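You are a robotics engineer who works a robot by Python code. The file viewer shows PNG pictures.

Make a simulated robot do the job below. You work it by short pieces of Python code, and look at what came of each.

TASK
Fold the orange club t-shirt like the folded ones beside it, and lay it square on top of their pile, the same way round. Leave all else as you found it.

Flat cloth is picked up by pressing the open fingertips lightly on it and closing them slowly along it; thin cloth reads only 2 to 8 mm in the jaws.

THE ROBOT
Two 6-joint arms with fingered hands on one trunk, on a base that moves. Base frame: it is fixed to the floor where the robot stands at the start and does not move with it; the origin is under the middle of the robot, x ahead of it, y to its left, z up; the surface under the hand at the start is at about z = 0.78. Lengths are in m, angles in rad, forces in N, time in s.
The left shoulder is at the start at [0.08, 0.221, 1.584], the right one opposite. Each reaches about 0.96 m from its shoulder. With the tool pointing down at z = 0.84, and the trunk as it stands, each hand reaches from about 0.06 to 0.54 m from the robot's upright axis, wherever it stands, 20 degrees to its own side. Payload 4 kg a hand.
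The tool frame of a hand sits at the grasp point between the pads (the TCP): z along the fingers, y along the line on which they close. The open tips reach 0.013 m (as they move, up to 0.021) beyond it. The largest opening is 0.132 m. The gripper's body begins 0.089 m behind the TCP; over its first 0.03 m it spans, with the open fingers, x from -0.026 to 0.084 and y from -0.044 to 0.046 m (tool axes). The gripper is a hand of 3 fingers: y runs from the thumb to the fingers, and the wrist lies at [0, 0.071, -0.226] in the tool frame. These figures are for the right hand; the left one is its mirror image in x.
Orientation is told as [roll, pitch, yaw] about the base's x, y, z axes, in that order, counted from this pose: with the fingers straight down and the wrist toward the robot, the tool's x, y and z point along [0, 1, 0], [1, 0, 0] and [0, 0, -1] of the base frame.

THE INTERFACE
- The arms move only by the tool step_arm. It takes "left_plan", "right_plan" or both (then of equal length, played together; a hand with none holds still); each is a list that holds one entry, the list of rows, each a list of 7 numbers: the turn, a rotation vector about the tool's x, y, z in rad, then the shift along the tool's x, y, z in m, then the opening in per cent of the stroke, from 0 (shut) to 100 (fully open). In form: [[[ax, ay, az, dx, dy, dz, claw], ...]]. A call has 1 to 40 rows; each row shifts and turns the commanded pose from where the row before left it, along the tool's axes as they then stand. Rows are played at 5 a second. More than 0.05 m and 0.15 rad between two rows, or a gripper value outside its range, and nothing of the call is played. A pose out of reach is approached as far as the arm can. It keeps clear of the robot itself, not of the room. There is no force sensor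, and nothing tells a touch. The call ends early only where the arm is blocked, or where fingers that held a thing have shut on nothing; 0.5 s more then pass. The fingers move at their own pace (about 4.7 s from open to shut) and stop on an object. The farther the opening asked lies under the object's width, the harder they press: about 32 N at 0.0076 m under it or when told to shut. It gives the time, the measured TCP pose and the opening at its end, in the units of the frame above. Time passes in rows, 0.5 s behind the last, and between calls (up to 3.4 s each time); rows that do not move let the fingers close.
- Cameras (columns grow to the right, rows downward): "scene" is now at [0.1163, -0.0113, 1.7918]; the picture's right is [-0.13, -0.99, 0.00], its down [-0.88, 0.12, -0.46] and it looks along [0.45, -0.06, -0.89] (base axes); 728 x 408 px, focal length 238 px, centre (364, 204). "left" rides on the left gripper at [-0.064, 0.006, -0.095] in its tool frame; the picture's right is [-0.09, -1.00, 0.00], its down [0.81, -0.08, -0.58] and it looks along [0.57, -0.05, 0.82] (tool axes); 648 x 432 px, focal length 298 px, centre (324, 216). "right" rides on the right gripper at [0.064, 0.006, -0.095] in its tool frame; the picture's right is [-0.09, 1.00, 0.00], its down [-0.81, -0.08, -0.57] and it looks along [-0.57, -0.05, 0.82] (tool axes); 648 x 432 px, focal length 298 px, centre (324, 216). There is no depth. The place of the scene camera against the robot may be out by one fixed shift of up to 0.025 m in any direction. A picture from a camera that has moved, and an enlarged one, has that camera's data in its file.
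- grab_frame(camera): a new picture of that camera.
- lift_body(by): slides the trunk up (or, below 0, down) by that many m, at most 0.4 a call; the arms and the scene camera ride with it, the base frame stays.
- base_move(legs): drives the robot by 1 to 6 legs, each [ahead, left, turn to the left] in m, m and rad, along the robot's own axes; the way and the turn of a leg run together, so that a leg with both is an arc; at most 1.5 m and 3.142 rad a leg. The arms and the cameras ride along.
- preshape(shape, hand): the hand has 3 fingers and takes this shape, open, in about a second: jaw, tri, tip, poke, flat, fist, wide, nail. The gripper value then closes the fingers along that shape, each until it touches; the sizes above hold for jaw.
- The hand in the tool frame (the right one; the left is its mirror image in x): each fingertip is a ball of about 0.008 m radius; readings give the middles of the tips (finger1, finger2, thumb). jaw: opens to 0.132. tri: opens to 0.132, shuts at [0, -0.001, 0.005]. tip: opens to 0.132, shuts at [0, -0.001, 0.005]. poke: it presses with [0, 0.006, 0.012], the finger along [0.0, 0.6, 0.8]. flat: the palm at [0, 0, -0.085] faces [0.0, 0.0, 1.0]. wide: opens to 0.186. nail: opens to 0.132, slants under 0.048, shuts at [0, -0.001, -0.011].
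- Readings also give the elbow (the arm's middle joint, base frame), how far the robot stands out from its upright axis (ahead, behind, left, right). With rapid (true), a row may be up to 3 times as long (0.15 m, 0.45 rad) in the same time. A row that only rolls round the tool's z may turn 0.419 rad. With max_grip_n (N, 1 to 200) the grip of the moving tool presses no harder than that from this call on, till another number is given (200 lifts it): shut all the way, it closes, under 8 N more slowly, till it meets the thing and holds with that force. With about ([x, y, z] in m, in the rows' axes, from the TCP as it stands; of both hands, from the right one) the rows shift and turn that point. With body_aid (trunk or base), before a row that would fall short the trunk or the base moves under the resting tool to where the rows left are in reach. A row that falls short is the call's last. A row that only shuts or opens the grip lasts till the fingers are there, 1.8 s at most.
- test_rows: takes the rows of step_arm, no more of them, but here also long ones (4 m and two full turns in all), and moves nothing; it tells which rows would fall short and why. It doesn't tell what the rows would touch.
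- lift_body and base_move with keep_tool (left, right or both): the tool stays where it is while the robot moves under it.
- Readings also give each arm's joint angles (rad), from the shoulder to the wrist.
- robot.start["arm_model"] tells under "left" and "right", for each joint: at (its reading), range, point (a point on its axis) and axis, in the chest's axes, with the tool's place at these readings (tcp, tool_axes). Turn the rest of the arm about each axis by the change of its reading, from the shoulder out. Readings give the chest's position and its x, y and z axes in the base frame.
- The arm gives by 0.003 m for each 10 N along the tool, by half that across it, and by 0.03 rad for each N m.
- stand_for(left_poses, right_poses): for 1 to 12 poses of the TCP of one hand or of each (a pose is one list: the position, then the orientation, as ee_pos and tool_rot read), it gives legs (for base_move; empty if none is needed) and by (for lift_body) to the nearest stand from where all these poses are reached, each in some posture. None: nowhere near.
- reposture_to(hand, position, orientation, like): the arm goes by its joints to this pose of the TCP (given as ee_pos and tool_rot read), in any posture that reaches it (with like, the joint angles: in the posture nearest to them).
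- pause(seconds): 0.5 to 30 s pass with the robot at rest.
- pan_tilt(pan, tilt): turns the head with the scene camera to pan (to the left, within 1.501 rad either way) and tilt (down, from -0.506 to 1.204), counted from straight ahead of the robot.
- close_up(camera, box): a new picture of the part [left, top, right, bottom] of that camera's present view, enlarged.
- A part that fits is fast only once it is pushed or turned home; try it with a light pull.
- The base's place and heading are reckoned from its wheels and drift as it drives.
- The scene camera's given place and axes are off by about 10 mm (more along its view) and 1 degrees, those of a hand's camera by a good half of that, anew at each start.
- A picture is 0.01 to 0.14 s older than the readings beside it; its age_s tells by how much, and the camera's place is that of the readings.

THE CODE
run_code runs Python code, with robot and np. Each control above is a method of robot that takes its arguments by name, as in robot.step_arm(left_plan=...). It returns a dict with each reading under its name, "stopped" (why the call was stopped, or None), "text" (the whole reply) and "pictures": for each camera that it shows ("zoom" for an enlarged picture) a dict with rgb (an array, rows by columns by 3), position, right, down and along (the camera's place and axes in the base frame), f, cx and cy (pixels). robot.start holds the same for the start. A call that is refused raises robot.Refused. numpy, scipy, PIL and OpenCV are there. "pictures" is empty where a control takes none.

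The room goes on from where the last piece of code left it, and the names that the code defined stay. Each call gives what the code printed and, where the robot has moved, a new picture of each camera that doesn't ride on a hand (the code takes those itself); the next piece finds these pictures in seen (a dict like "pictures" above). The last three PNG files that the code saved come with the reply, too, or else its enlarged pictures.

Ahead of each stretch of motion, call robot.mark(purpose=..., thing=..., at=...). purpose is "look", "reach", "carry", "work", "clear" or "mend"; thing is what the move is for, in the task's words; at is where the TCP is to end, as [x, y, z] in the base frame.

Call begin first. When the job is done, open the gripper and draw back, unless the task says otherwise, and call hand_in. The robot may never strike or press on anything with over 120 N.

Request:
begin()

```text
The code runs in /workdir/runs/start0.
clock: 0.0
left_ee_pos: [0.4708, 0.1402, 0.8791]
left_tool_rot: [0.0, 0.0, 0.0]
left_width: 0.132
left_shape: jaw
left_fingertips: [[-0.0123, 0.0745, 0.0048], [0.0116, 0.0748, 0.0048], [-0.0003, -0.0748, 0.0037]]
left_joint angles: [-0.173, 0.3, 0.0, 0.991, 0.12, -1.976, 0.182]
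left_elbow: [0.225, 0.195, 1.237]
right_ee_pos: [0.5552, -0.2703, 0.9323]
right_tool_rot: [0.0, 0.002, 0.0]
right_width: 0.132
right_shape: jaw
right_fingertips: [[0.0123, 0.0741, 0.0049], [-0.0117, 0.0748, 0.0048], [0.0001, -0.0745, 0.004]]
right_joint angles: [0.091, 0.531, 0.0, 0.792, -0.065, -2.018, -0.098]
right_elbow: [0.302, -0.241, 1.28]
trunk travel left (down, up): [-0.837, 0.003]
robot x, y, heading: [-0.0005, -0.0004, -0.002]
stands out: [0.68, 0.29, 0.3, 0.31]
chest position: [0.0046, -0.0005, 1.5842]
chest axes: [[1.0, 0.0, -0.0029], [0.0, 1.0, 0.0003], [0.0029, -0.0003, 1.0]]
head pan, tilt: [-0.131, 1.094]
at 0 s; pictures: scene
```

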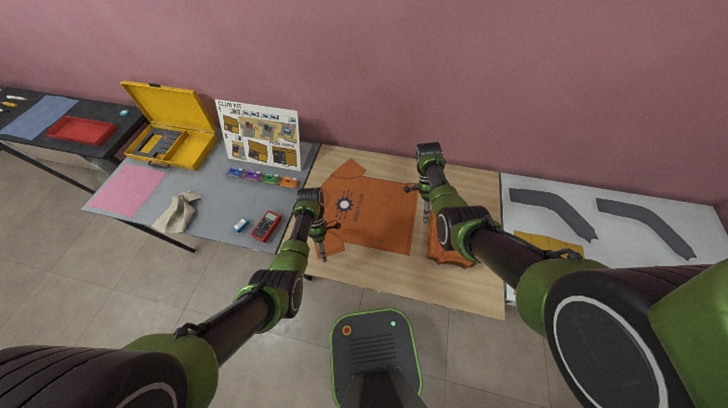

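```python
from PIL import Image
import json
print(robot.start.keys())
def save(p,name,scale=1):
    im=Image.fromarray(p['rgb'])
    if scale!=1: im=im.resize((int(im.width*scale),int(im.height*scale)),Image.LANCZOS)
    im.save(name)
r=robot.close_up(camera='scene',box=[290,130,520,290])
z=r['pictures']['zoom']; print({k:v for k,v in z.items() if k!='rgb'}, z['rgb'].shape)
save(z,'a.png')
L=robot.grab_frame(camera='left')['pictures']['left']; save(L,'b.png',1.5)
R=robot.grab_frame(camera='right')['pictures']['right']; save(R,'c.png',1.5)
for p in (L,R): print({k:v for k,v in p.items() if k!='rgb'})
print(robot.start['arm_model'])
```

```text
dict_keys(['stopped', 'text', 'clock', 'left_ee_pos', 'left_tool_rot', 'left_width', 'left_shape', 'left_fingertips', 'left_joint angles', 'left_elbow', 'right_ee_pos', 'right_tool_rot', 'right_width', 'right_shape', 'right_fingertips', 'right_joint angles', 'right_elbow', 'trunk travel left (down, up)', 'robot x, y, heading', 'stands out', 'chest position', 'chest axes', 'head pan, tilt', 'pictures', 'arm_model'])
{'position': array([ 0.1163, -0.0113,  1.7918]), 'right': array([-1.313e-01, -9.913e-01,  1.000e-04]), 'down': array([-0.8826,  0.1168, -0.4554]), 'along': array([ 0.4514, -0.0598, -0.8903]), 'f': 606.3, 'cx': 259.4, 'cy': 188.7, 'age_s': 0.041} (408, 728, 3)
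{'position': array([0.4766, 0.0776, 0.9732]), 'right': array([-0.9958, -0.0922,  0.0018]), 'down': array([-0.0743,  0.8146,  0.5753]), 'along': array([-0.0544,  0.5727, -0.8179]), 'f': 297.9, 'cx': 324.0, 'cy': 216.0, 'age_s': 0.041}
{'position': array([ 0.5622, -0.2069,  1.027 ]), 'right': array([ 0.9957, -0.0931, -0.0026]), 'down': array([-0.0746, -0.8144,  0.5754]), 'along': array([-0.0557, -0.5727, -0.8179]), 'f': 297.9, 'cx': 324.0, 'cy': 216.0, 'age_s': 0.041}
{'left': {'at': [-0.17349, 0.3002, 0.0, 0.99082, 0.12025, -1.97659, 0.18082], 'range': [[-1.8675, 1.8675], [-1.15192, 2.16421], [0.0, 0.0], [0.03491, 2.56563], [-2.86234, 2.86234], [-2.00713, 2.00713], [-3.00197, 3.00197]], 'point': [[0.0751, 0.2214, 0.1039], [0.0754, 0.2214, 0.0003], [0.1085, 0.2156, -0.1071], [0.2213, 0.1959, -0.3463], [0.3148, 0.1795, -0.4127], [0.5352, 0.1409, -0.4763], [0.4905, 0.1409, -0.5302]], 'axis': [[-0.0029, 0.0003, 1.0], [-0.1726, -0.985, -0.0002], [0.0, 0.0, 0.0], [-0.1726, -0.985, -0.0002], [-0.9475, 0.1659, 0.2733], [-0.139, -0.9836, 0.1153], [0.6386, 0.0, 0.7695]], 'slides': [False, False, False, False, False, False, False], 'tcp': [0.4657, 0.1408, -0.7023], 'tool_axes': [[0.0006, 1.0, -0.0005], [1.0, -0.0006, 0.0054], [0.0054, -0.0005, -1.0]]}, 'right': {'at': [0.09023, 0.5311, 0.0, 0.7929, -0.06423, -2.01778, -0.09687], 'range': [[-1.8675, 1.8675], [-1.15192, 2.16421], [0.0, 0.0], [0.03491, 2.56563], [-2.86234, 2.86234], [-2.00713, 2.00713], [-3.00197, 3.00197]], 'point': [[0.0751, -0.2203, 0.104], [0.0754, -0.2203, 0.0004], [0.1325, -0.2255, -0.0964], [0.2981, -0.2405, -0.303], [0.3947, -0.2492, -0.3663], [0.6195, -0.2696, -0.4224], [0.5747, -0.2696, -0.4763]], 'axis': [[0.0029, -0.0003, -1.0], [-0.0902, -0.9959, 0.0001], [0.0, 0.0, 0.0], [-0.0902, -0.9959, 0.0001], [0.9665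, -0.0875, -0.2415], [-0.0745, -0.9953, 0.0624], [-0.6394, -0.0003, -0.7689]], 'slides': [False, False, False, False, False, False, False], 'tcp': [0.5498, -0.2697, -0.6484], 'tool_axes': [[0.0002, 1.0, -0.0005], [1.0, -0.0002, 0.0045], [0.0045, -0.0005, -1.0]]}}
at 0 s; pictures: a.png, b.png, c.png
```

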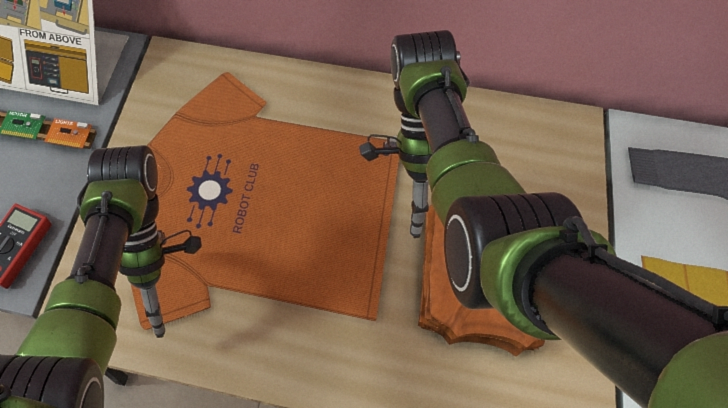

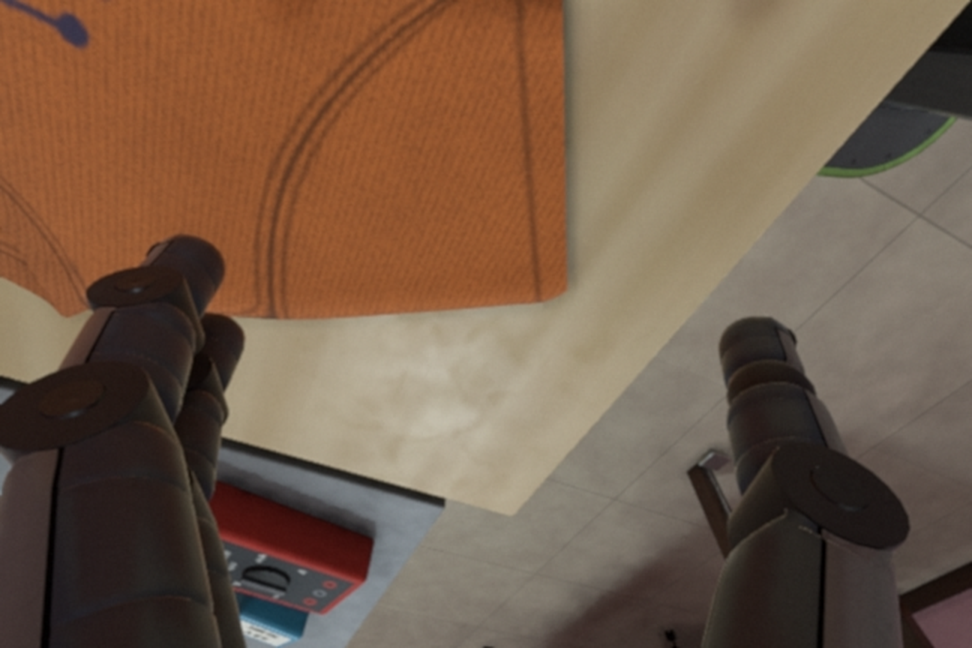

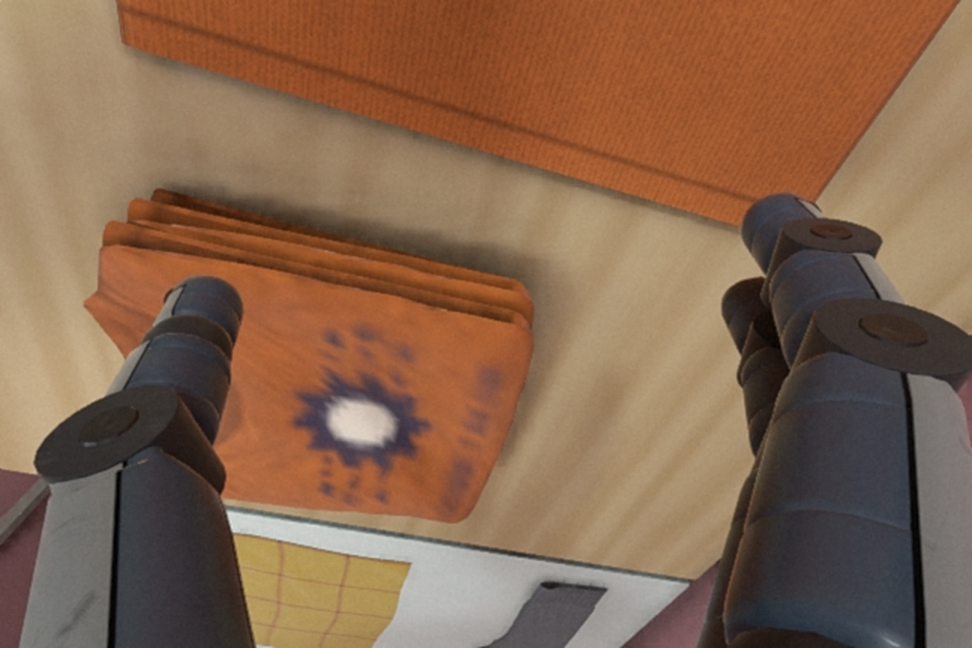

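```python
def cu(cam,box,name,scale=1.5):
    z=robot.close_up(camera=cam,box=box)['pictures']['zoom']; save(z,name,scale); return z
z1=cu('right',[40,110,370,360],'a.png')
z2=cu('scene',[410,200,500,280],'b.png')
z3=cu('scene',[300,150,430,270],'c.png')
```

```text
at 0 s; pictures: a.png, b.png, c.png
```

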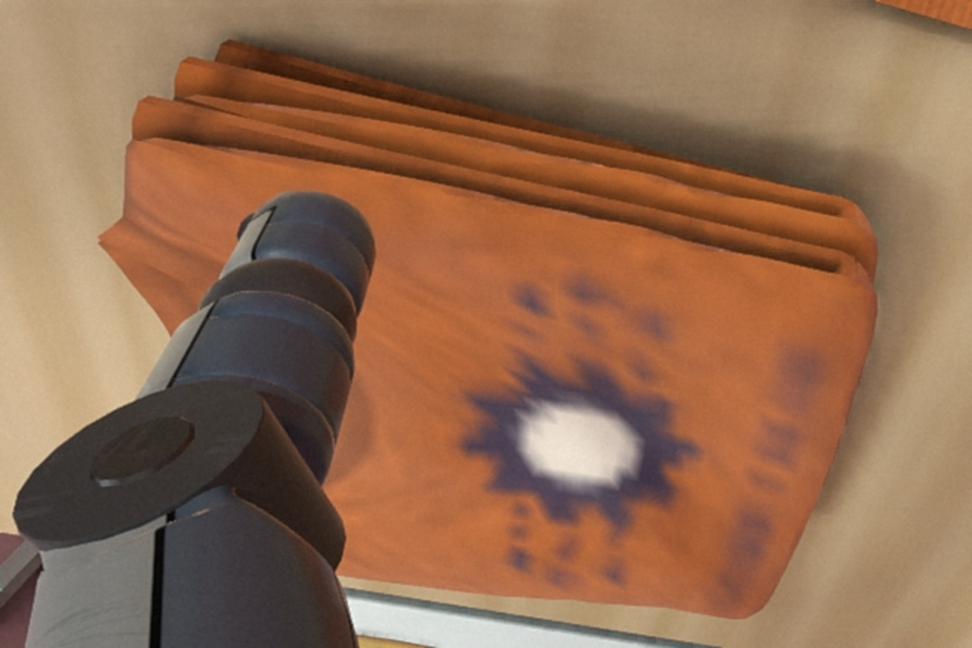

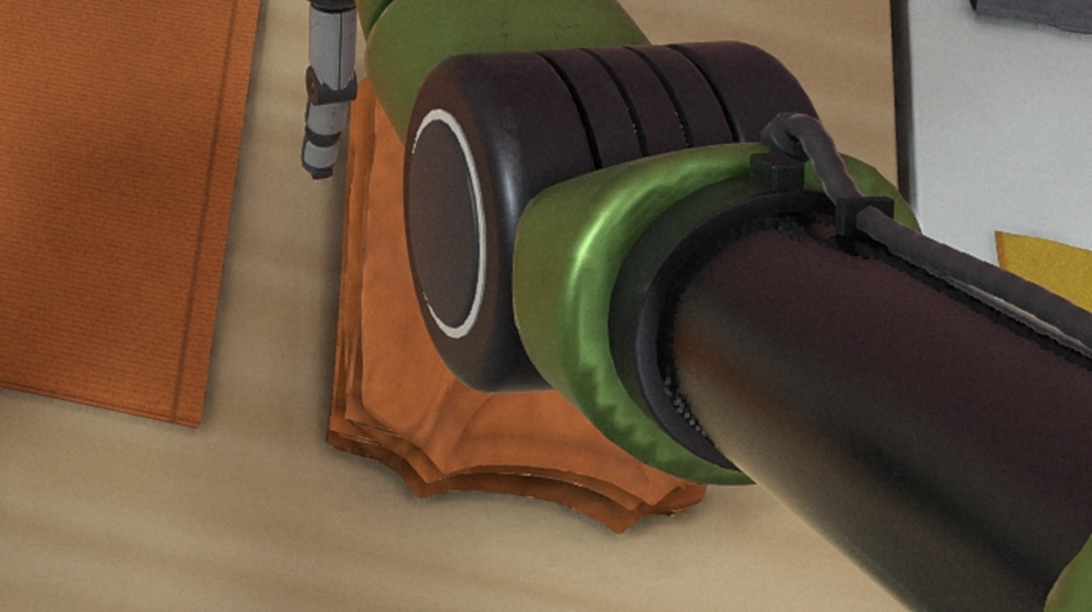

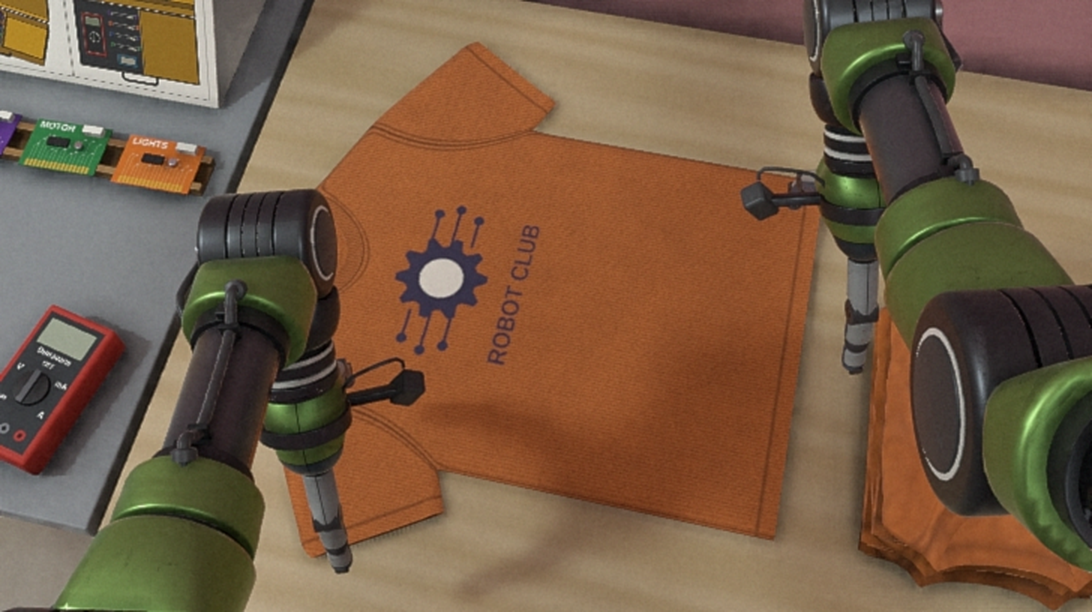

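```python
import cv2
def ray(p,u,v):
    d=np.array(p['along'])+np.array(p['right'])*(u-p['cx'])/p['f']+np.array(p['down'])*(v-p['cy'])/p['f']
    return d
def hit(p,u,v,z=0.78):
    d=ray(p,u,v); o=np.array(p['position']); return o+d*(z-o[2])/d[2]
def proj(p,P):
    q=np.asarray(P)-np.array(p['position']); w=q@np.array(p['along'])
    return np.stack([p['cx']+p['f']*(q@np.array(p['right']))/w, p['cy']+p['f']*(q@np.array(p['down']))/w],-1), w
def ortho(p,z=0.78,xr=(0.2,1.0),yr=(-0.7,0.4),res=0.001,grid=True,name=None):
    xs=np.arange(xr[1],xr[0],-res); ys=np.arange(yr[1],yr[0],-res)
    X,Y=np.meshgrid(xs,ys,indexing='ij')
    uv,w=proj(p,np.stack([X,Y,np.full_like(X,z)],-1))
    uv[w<0.01]=-10
    im=cv2.remap(np.ascontiguousarray(p['rgb']),uv[...,0].astype('f4'),uv[...,1].astype('f4'),cv2.INTER_CUBIC)
    if grid:
        ov=im.copy()
        for x in np.arange(np.ceil(xr[0]*20)/20,xr[1],0.05):
            r=int(round((xr[1]-x)/res)); cv2.line(ov,(0,r),(im.shape[1],r),(0,255,255),1)
        for y in np.arange(np.ceil(yr[0]*20)/20,yr[1],0.05):
            c=int(round((yr[1]-y)/res)); cv2.line(ov,(c,0),(c,im.shape[0]),(0,255,255),1)
        im=cv2.addWeighted(im,0.75,ov,0.25,0)
        for x in np.arange(np.ceil(xr[0]*20)/20,xr[1],0.05):
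            r=int(round((xr[1]-x)/res)); cv2.putText(im,'%.2f'%x,(0,r),0,0.4,(255,255,255),1)
        for y in np.arange(np.ceil(yr[0]*20)/20,yr[1],0.05):
            c=int(round((yr[1]-y)/res)); cv2.putText(im,'%.2f'%y,(c-14,12),0,0.4,(255,255,255),1)
    if name: Image.fromarray(im).save(name)
    return im
S0=robot.close_up(camera='scene',box=[280,130,520,330])['pictures']['zoom']
ortho(S0,name='a.png'); ortho(R,name='b.png'); ortho(L,name='c.png')
```

```text
at 0 s; pictures: a.png, b.png, c.png
```

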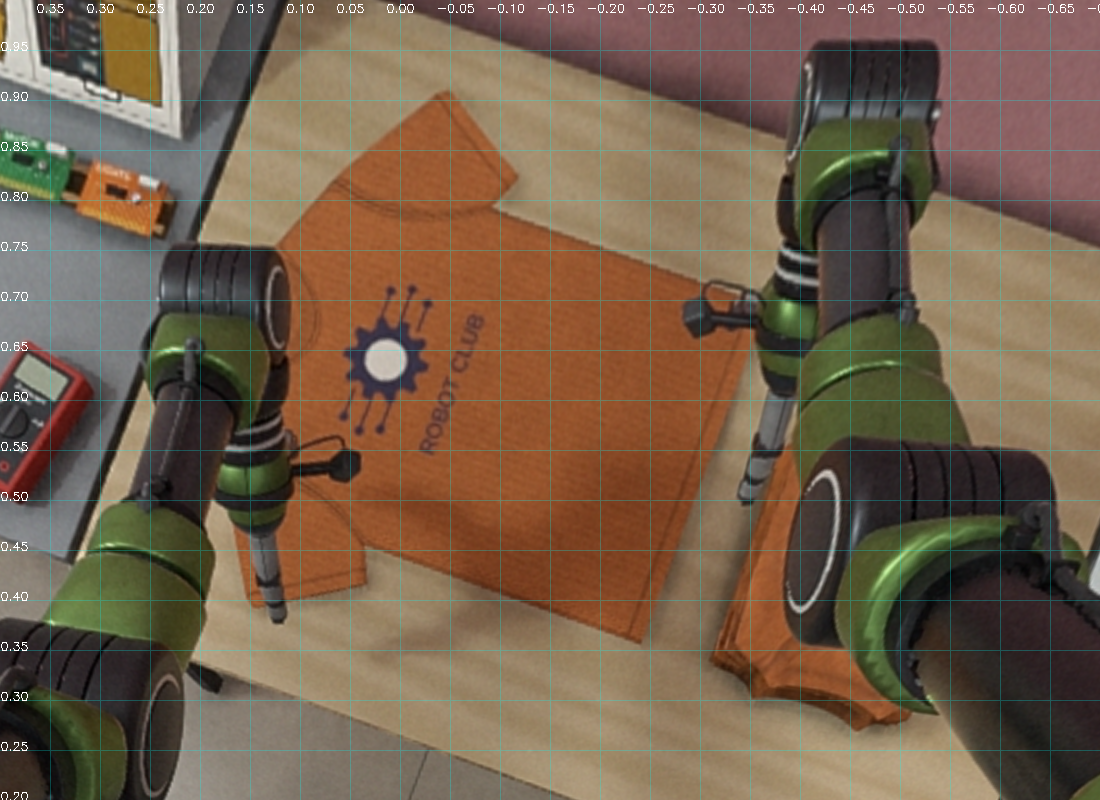

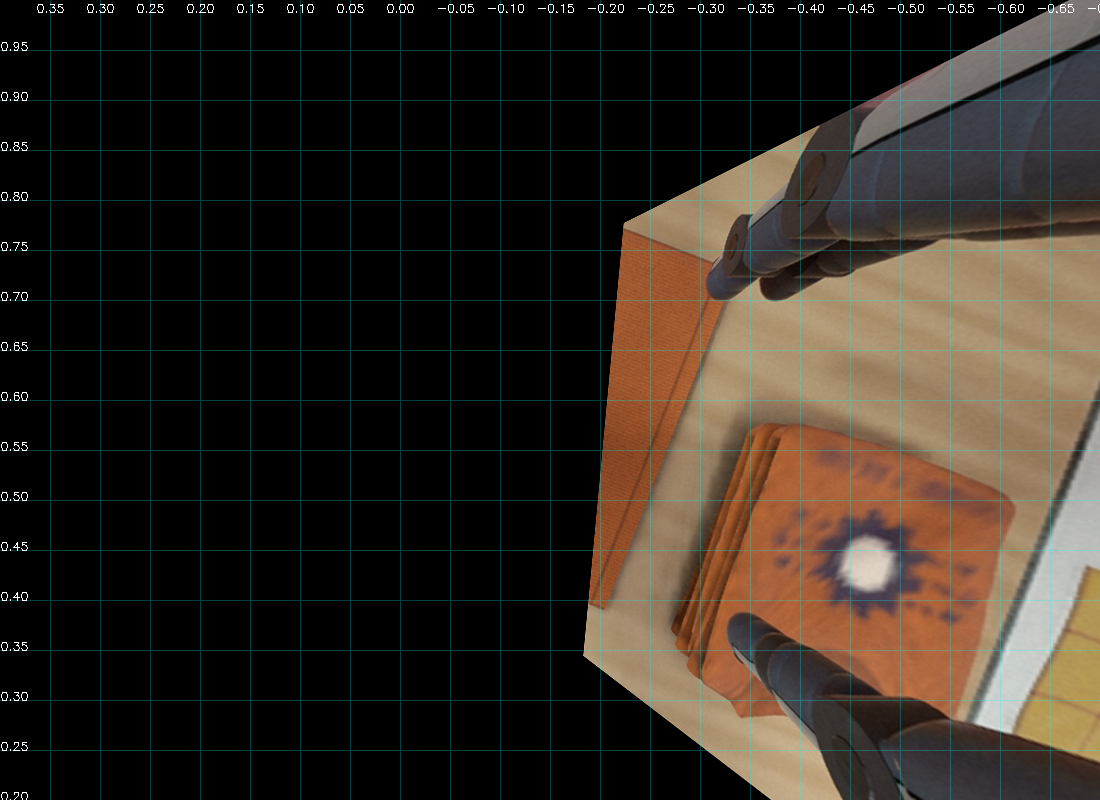

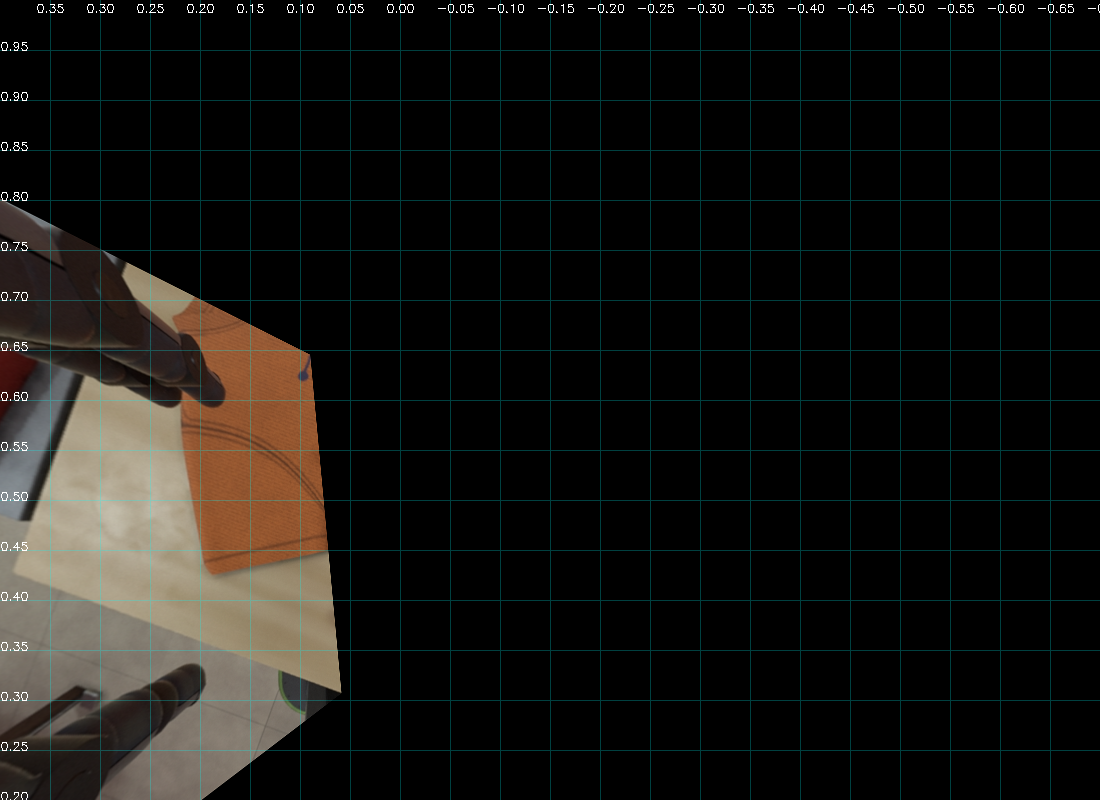

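```python
zA=cu('right',[190,200,370,360],'a.png')
zB=cu('scene',[325,185,375,225],'b.png')
zC=cu('right',[40,110,200,220],'c.png')
```

```text
at 0 s; pictures: a.png, b.png, c.png
```

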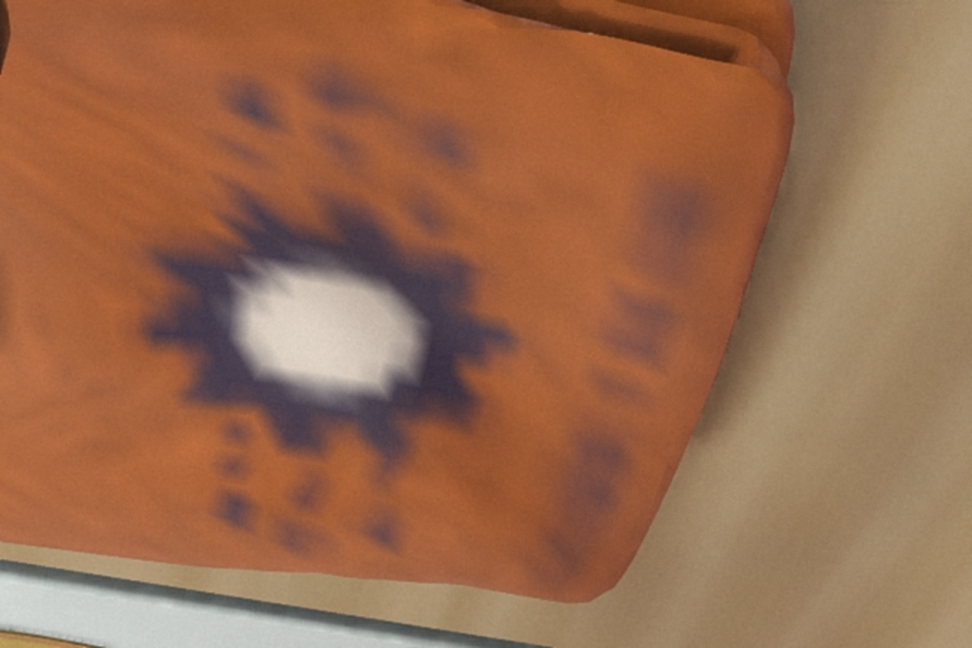

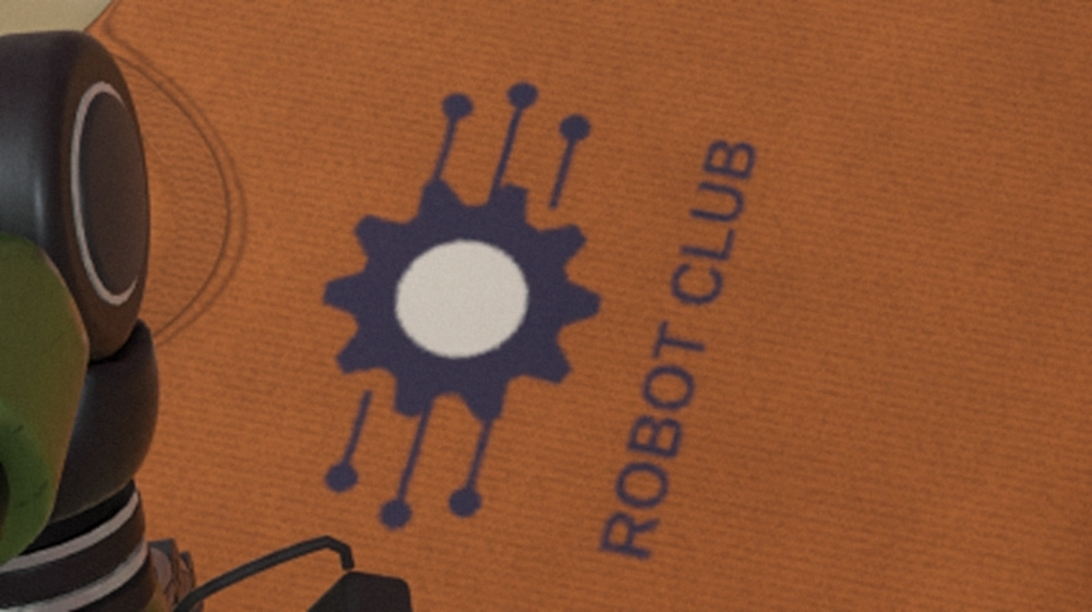

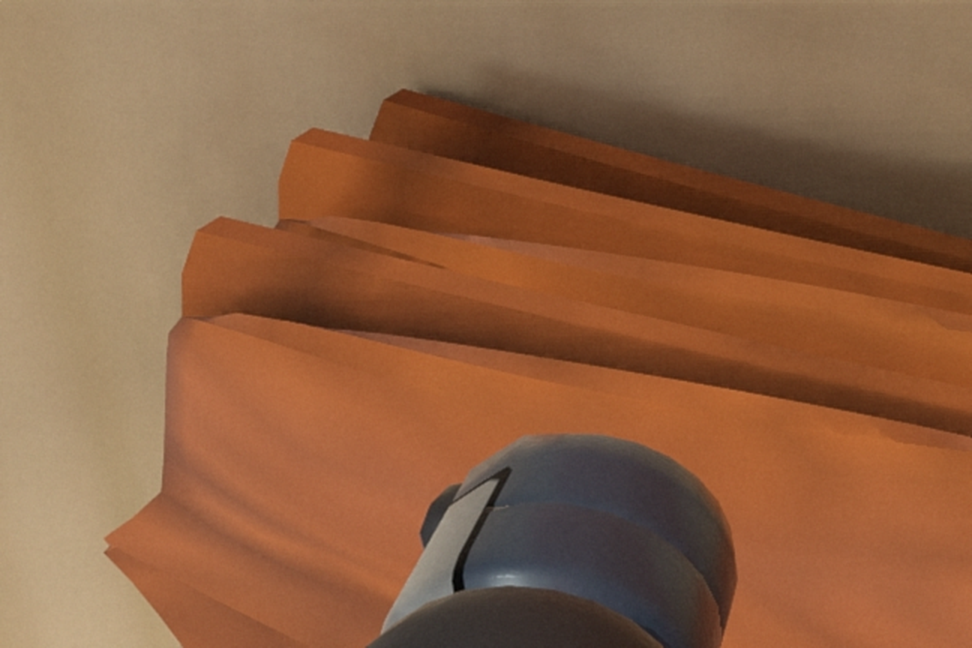

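```python
def cu2(cam,box,name):
    z=robot.close_up(camera=cam,box=box)['pictures']['zoom']
    im=Image.fromarray(z['rgb']).resize((z['rgb'].shape[1]*2,z['rgb'].shape[0]*2),Image.BICUBIC); im.save(name); return z
zA=cu2('scene',[295,215,416,283],'a.png')
zB=cu2('scene',[390,175,511,243],'b.png')
zC=cu2('scene',[305,138,426,206],'c.png')
for z in (zA,zB,zC): print(z['f'],z['cx'],z['cy'],z['position'],z['along'])
```

```text
1426.7 415.0 -66.0 [ 0.1163 -0.0113  1.7918] [ 0.4514 -0.0598 -0.8903]
1426.7 -155.0 174.0 [ 0.1163 -0.0113  1.7918] [ 0.4514 -0.0598 -0.8903]
1426.7 355.0 396.0 [ 0.1163 -0.0113  1.7918] [ 0.4514 -0.0598 -0.8903]
at 0 s; pictures: a.png, b.png, c.png
```

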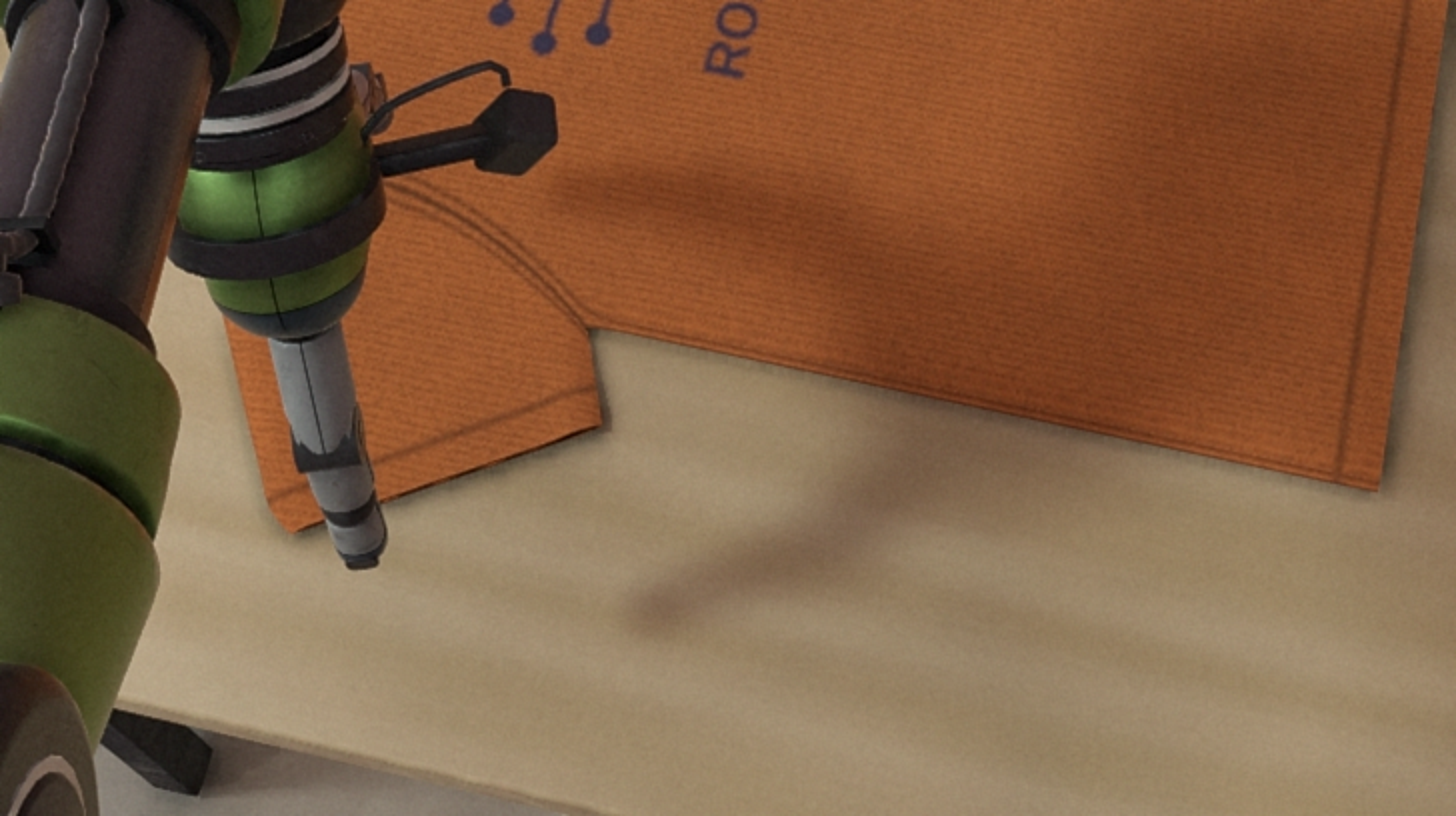

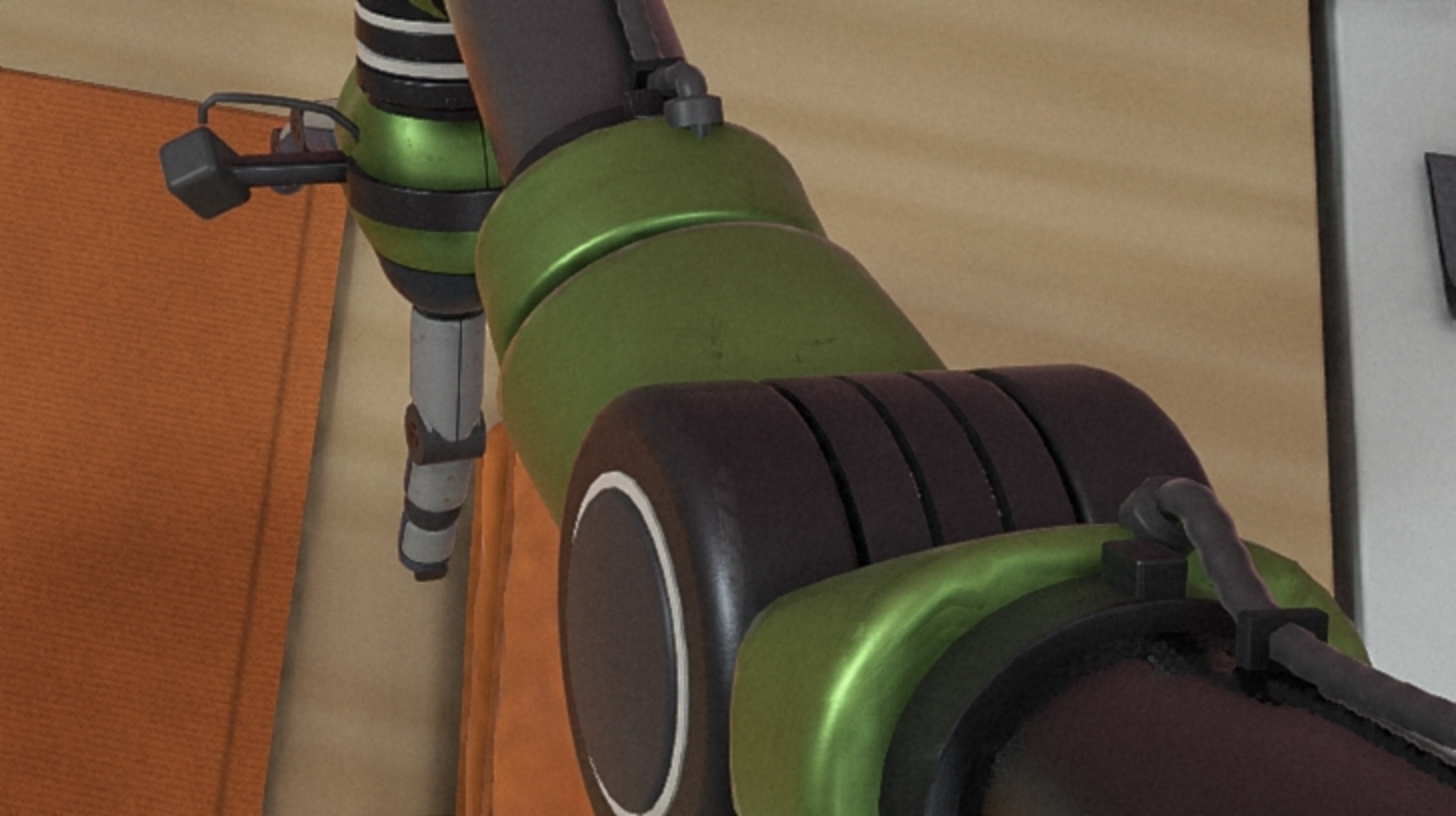

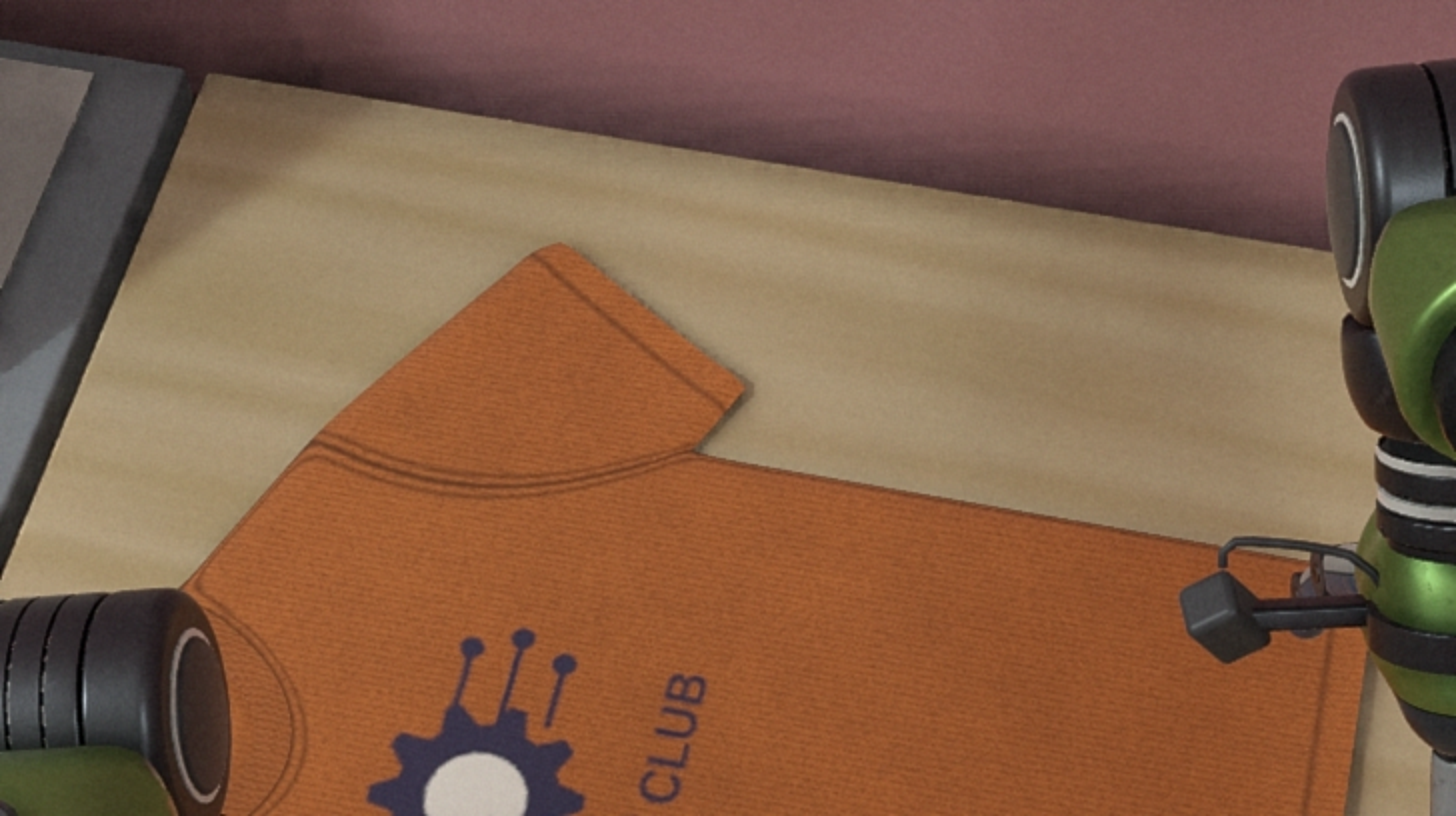

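```python
from scipy.spatial.transform import Rotation as Rot
from scipy.optimize import least_squares
R0=np.array([[0,1,0],[1,0,0],[0,0,-1.]]).T
def toolR(rpy): return Rot.from_euler('xyz',rpy).as_matrix()@R0
st=robot.start
def tips(st,h):
    return np.array(st[h+'_ee_pos'])+np.array(st[h+'_fingertips'])@toolR(st[h+'_tool_rot']).T
def corr(p,c):
    M=np.array([p['right'],p['down'],p['along']]).T
    M2=M@Rot.from_rotvec(c[3:]).as_matrix()
    q=dict(p); q['position']=np.array(p['position'])+M@c[:3]; q['right'],q['down'],q['along']=M2.T; return q
zL1=cu2('left',[300,150,420,230],'a.png'); zL2=cu2('left',[0,0,180,260],'b.png'); zR1=cu2('right',[40,0,160,80],'c.png')
print(tips(st,'left'),tips(st,'right'))
for z,h in((zA,'left'),(zB,'right'),(L,'left'),(R,'right')): print(proj(z,tips(st,h))[0]*(2 if z['f']>400 else 1.5))
```

```text
[[0.5453 0.1279 0.8743]
 [0.5456 0.1518 0.8743]
 [0.396  0.1399 0.8754]] [[ 0.62929005 -0.258       0.92725181]
 [ 0.62999025 -0.282       0.92735041]
 [ 0.48069215 -0.2702      0.92844901]]
[[276.47988461  25.88495344]
 [208.1087565   33.29248488]
 [259.06415947 443.2925789 ]]
[[187.40026031 101.24186878]
 [253.03545281  91.92693873]
 [317.81506706 472.28372562]]
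[[177.18915705 235.32485364]
 [203.13272431 318.09627544]
 [762.70311362 325.7635867 ]]
[[785.61149672 237.29258021]
 [762.64934268 319.43262965]
 [209.90297794 327.40765302]]
at 0 s; pictures: a.png, b.png, c.png
```

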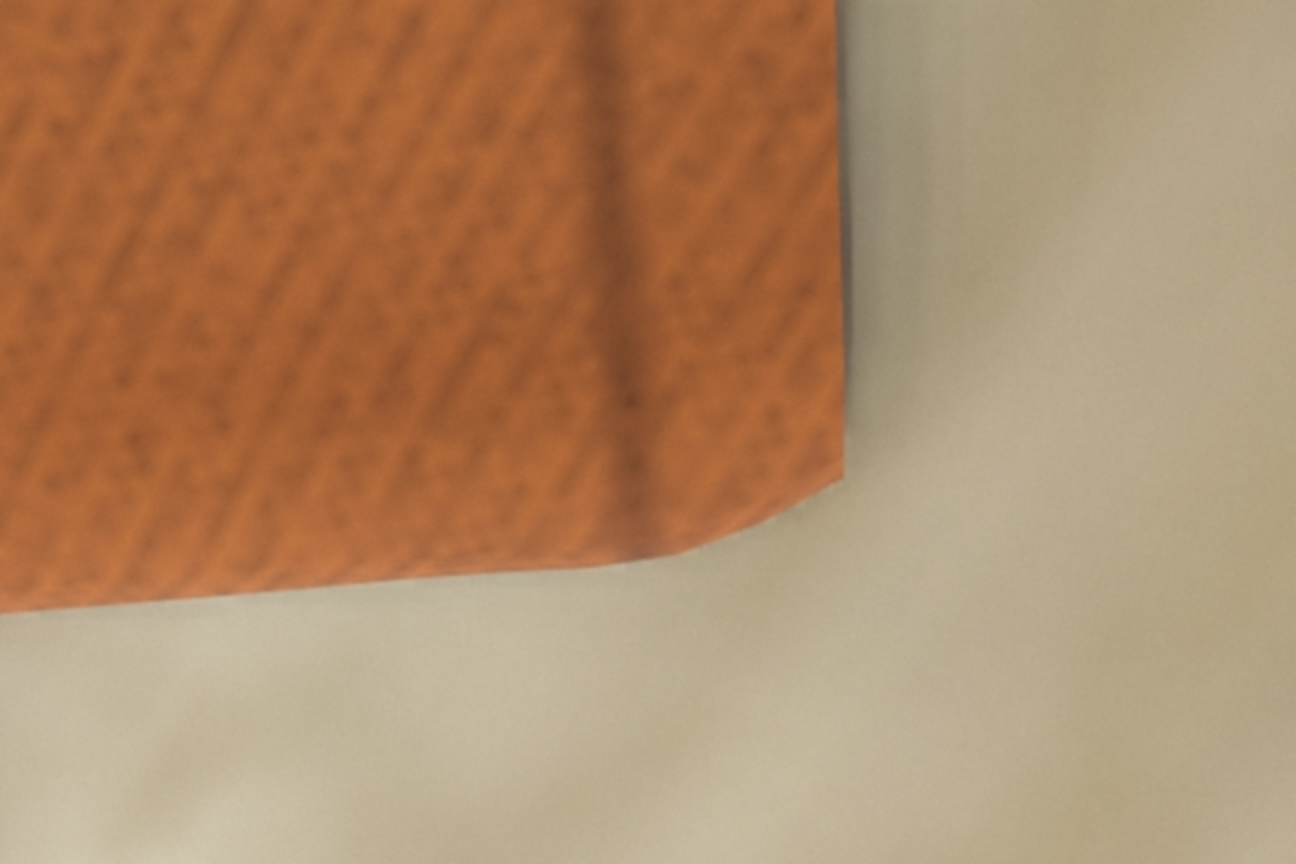

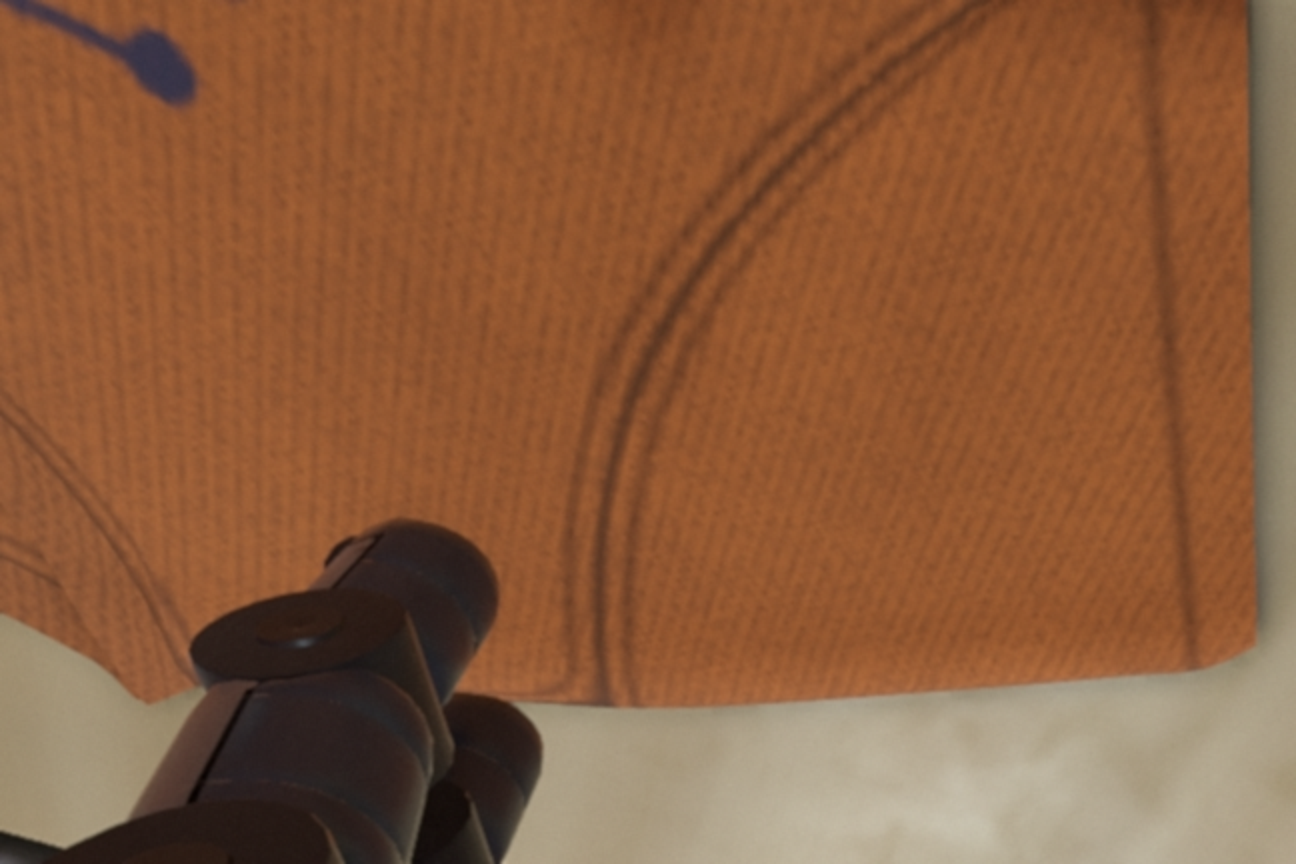

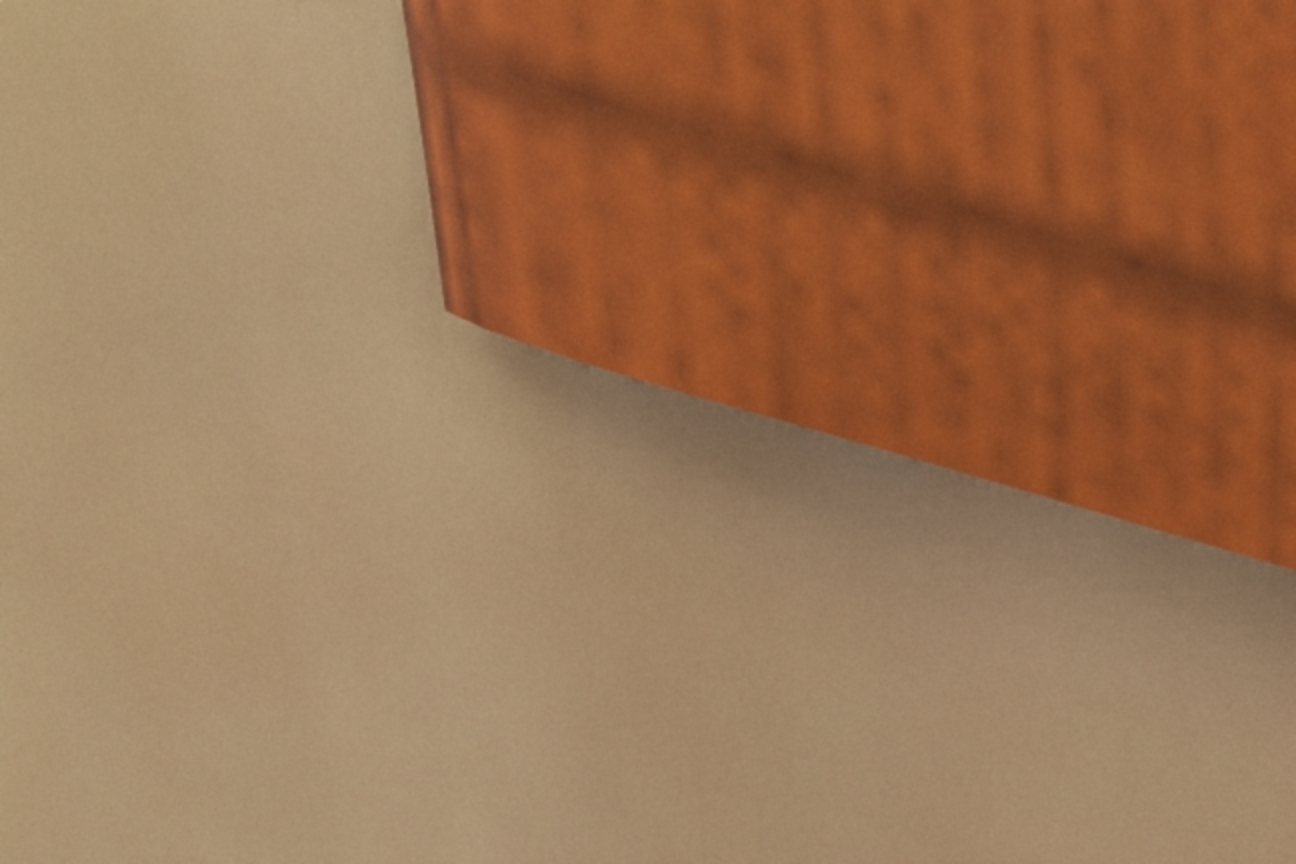

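```python
def sh(p,s): # picture data for an s-times scaled view
    q=dict(p); q['f']=p['f']*s; q['cx']=p['cx']*s; q['cy']=p['cy']*s; return q
TL,TR=tips(st,'left'),tips(st,'right')
known=[('scene',sh(zA,2),(359,540),TL[2],6),('scene',sh(zB,2),(425,550),TR[2],6),('scene',sh(zB,2),(290,173),TR[0],8),
 ('left',sh(L,1.5),(187,270),TL[0],5),('left',sh(L,1.5),(213,346),TL[1],5),('left',sh(L,1.5),(755,352),TL[2],5),
 ('right',sh(R,1.5),(780,231),TR[0],5),('right',sh(R,1.5),(755,310),TR[1],5),('right',sh(R,1.5),(205,312),TR[2],5)]
pairs=[[('scene',sh(zA,2),(1378,490)),('right',sh(zR1,2),(445,311))],
       [('scene',sh(zA,2),(295,532)),('left',sh(zL1,2),(843,477))],
       [('scene',sh(zA,2),(502,14)),('left',sh(zL2,2),(162,68))]]
idx={'scene':0,'left':1,'right':2}
def res(x):
    C=x[:18].reshape(3,6); zc=x[18]; out=[]
    out+=list(C[0]/[.018,.018,.02,.015,.015,.015])+list(C[1]/([.004]*3+[.008]*3))+list(C[2]/([.004]*3+[.008]*3))+[(zc-0.785)/0.01]
    for c,p,uv,P,s in known: out+=list((proj(corr(p,C[idx[c]]),P)[0]-uv)/s)
    for pr in pairs:
        a,b=[hit(corr(p,C[idx[c]]),*uv,zc) for c,p,uv in pr]; out+=list((a-b)[:2]/0.0015)
    return np.array(out)
s=least_squares(res,np.r_[np.zeros(18),0.785]); np.set_printoptions(precision=4,suppress=True,linewidth=150)
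CAL=dict(zip(idx,s.x[:18].reshape(3,6))); print(CAL,s.x[18]); print(s.fun)
print(np.sqrt(np.diag(np.linalg.inv(s.jac.T@s.jac))))
zc=s.x[18]
cA,cB,cC=[corr(sh(z,2),CAL['scene']) for z in (zA,zB,zC)]
pts={'hemN':hit(cA,1378,490,zc),'slvN':hit(cA,295,532,zc),'cuffN':hit(cA,602,425,zc),'pitN':hit(cA,590,328,zc),
'slvF':hit(cC,560,243,zc),'cuffF':hit(cC,746,386,zc),'pitF':hit(cC,697,453,zc),'shF':hit(cC,318,432,zc),'neckF':hit(cC,183,587,zc),'gear':hit(cC,476,795,zc),
'tFL':hit(cC,208,74,.78),'tF2':hit(cC,1325,251,.78),'tN1':hit(cA,118,700,.78),'tN2':hit(cA,600,812,.78),'tR1':hit(cB,1309,0,.78),'tR2':hit(cB,1333,590,.78),'sideF':hit(cC,1215,546,zc),'hemM':hit(cB,348,210,zc)}
cL=corr(sh(zL2,2),CAL['left']); pts['neckN']=hit(cL,148,703,zc); pts['shN']=hit(cL,607,705,zc)
for k,v in pts.items(): print(k,v)
for a,b in (('tFL','tF2'),('tN1','tN2'),('pitN','hemN'),('pitF','sideF')): d=pts[a]-pts[b]; print(a,b,np.degrees(np.arctan2(d[1],d[0]))-90)
```

```text
{'scene': array([-0.0132, -0.0144,  0.0076,  0.0144, -0.0208,  0.0099]), 'left': array([-0.0002, -0.0069, -0.0033,  0.0045, -0.0005,  0.0018]), 'right': array([ 0.0012,  0.0026, -0.0006, -0.003 ,  0.0006, -0.0083])} 0.7833368089049428
[-0.7338 -0.7984  0.3782  0.959  -1.3891  0.6631 -0.0384 -1.7336 -0.8125  0.5656 -0.0601  0.2225  0.3116  0.6582 -0.1578 -0.3731  0.0704 -1.0345
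 -0.1663  0.3696 -0.3195  0.5872  0.3376 -0.2653  0.2307  0.0769 -0.2115 -0.3112 -0.0041  0.2762  0.081  -0.1373 -0.6108  0.283   0.1343  0.2936
  0.42   -0.3727 -0.2741  0.2364 -0.2627 -0.1344 -0.0839]
[0.0096 0.0091 0.0044 0.009  0.0092 0.0041 0.0014 0.0012 0.0012 0.0072 0.0072 0.0055 0.0014 0.0011 0.0012 0.0071 0.0071 0.0055 0.0021]
hemN [ 0.3898 -0.2079  0.7833]
slvN [0.4277 0.1775 0.7833]
cuffN [0.4517 0.0648 0.7833]
pitN [0.4889 0.0658 0.7833]
slvF [ 0.9512 -0.0169  0.7833]
cuffF [ 0.8616 -0.0883  0.7833]
pitF [ 0.83   -0.0629  0.7833]
shF [0.8647 0.0971 0.7833]
neckF [0.7944 0.1584 0.7833]
gear [0.6789 0.046  0.7833]
tFL [1.077  0.1349 0.78  ]
tF2 [ 0.8989 -0.3525  0.78  ]
tN1 [0.3778 0.2422 0.78  ]
tN2 [0.3175 0.0784 0.78  ]
tR1 [ 0.736  -0.7459  0.78  ]
tR2 [ 0.4771 -0.6496  0.78  ]
sideF [ 0.752  -0.2707  0.7833]
hemM [ 0.6918 -0.3211  0.7833]
neckN [0.6774 0.2156 0.7833]
shN [0.5729 0.2069 0.7833]
tFL tF2 -20.072152708855683
tN1 tN2 -20.19640193379054
pitN hemN -19.89961630526011
pitF sideF -20.590319099135343
at 0 s; pictures: none, as the robot has not moved
```

```python
TH=np.radians(-20.15); RT=Rot.from_euler('z',TH).as_matrix()
def toT(P): return np.asarray(P)@RT
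def toB(P): return np.asarray(P)@RT.T
for k,v in pts.items(): print(k,toT(v))
def camT(p,c):
    q=corr(p,CAL[c])
    for k in ('position','right','down','along'): q[k]=toT(q[k])
    return q
def tri(obs):
    A=np.zeros((3,3)); b=np.zeros(3)
    for p,uv in obs:
        d=ray(p,*uv); d/=np.linalg.norm(d); M=np.eye(3)-np.outer(d,d); A+=M; b+=M@p['position']
    P=np.linalg.solve(A,b); return P,[proj(p,P)[0]-uv for p,uv in obs]
zP=cu2('scene',[405,225,495,276],'a.png')
zQ=cu2('right',[40,110,220,230],'b.png')
ortho(camT(R,'right'),z=0.82,xr=(0.35,0.75),yr=(-0.45,-0.05),res=0.0004,name='c.png');
```

```text
hemN [ 0.4376 -0.0609  0.7833]
slvN [0.3404 0.314  0.7833]
cuffN [0.4017 0.2165 0.7833]
pitN [0.4363 0.2302 0.7833]
slvF [0.8988 0.3118 0.7833]
cuffF [0.8393 0.2139 0.7833]
pitF [0.8009 0.2269 0.7833]
shF [0.7783 0.3891 0.7833]
neckF [0.6912 0.4224 0.7833]
gear [0.6215 0.277  0.7833]
tFL [0.9646 0.4976 0.78  ]
tF2 [ 0.9653 -0.0213  0.78  ]
tN1 [0.2712 0.3575 0.78  ]
tN2 [0.2711 0.183  0.78  ]
tR1 [ 0.9479 -0.4467  0.78  ]
tR2 [ 0.6717 -0.4454  0.78  ]
sideF [0.7992 0.0049 0.7833]
hemM [ 0.76   -0.0632  0.7833]
neckN [0.5617 0.4358 0.7833]
shN [0.4666 0.3916 0.7833]
at 0 s; pictures: a.png, b.png, c.png
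```

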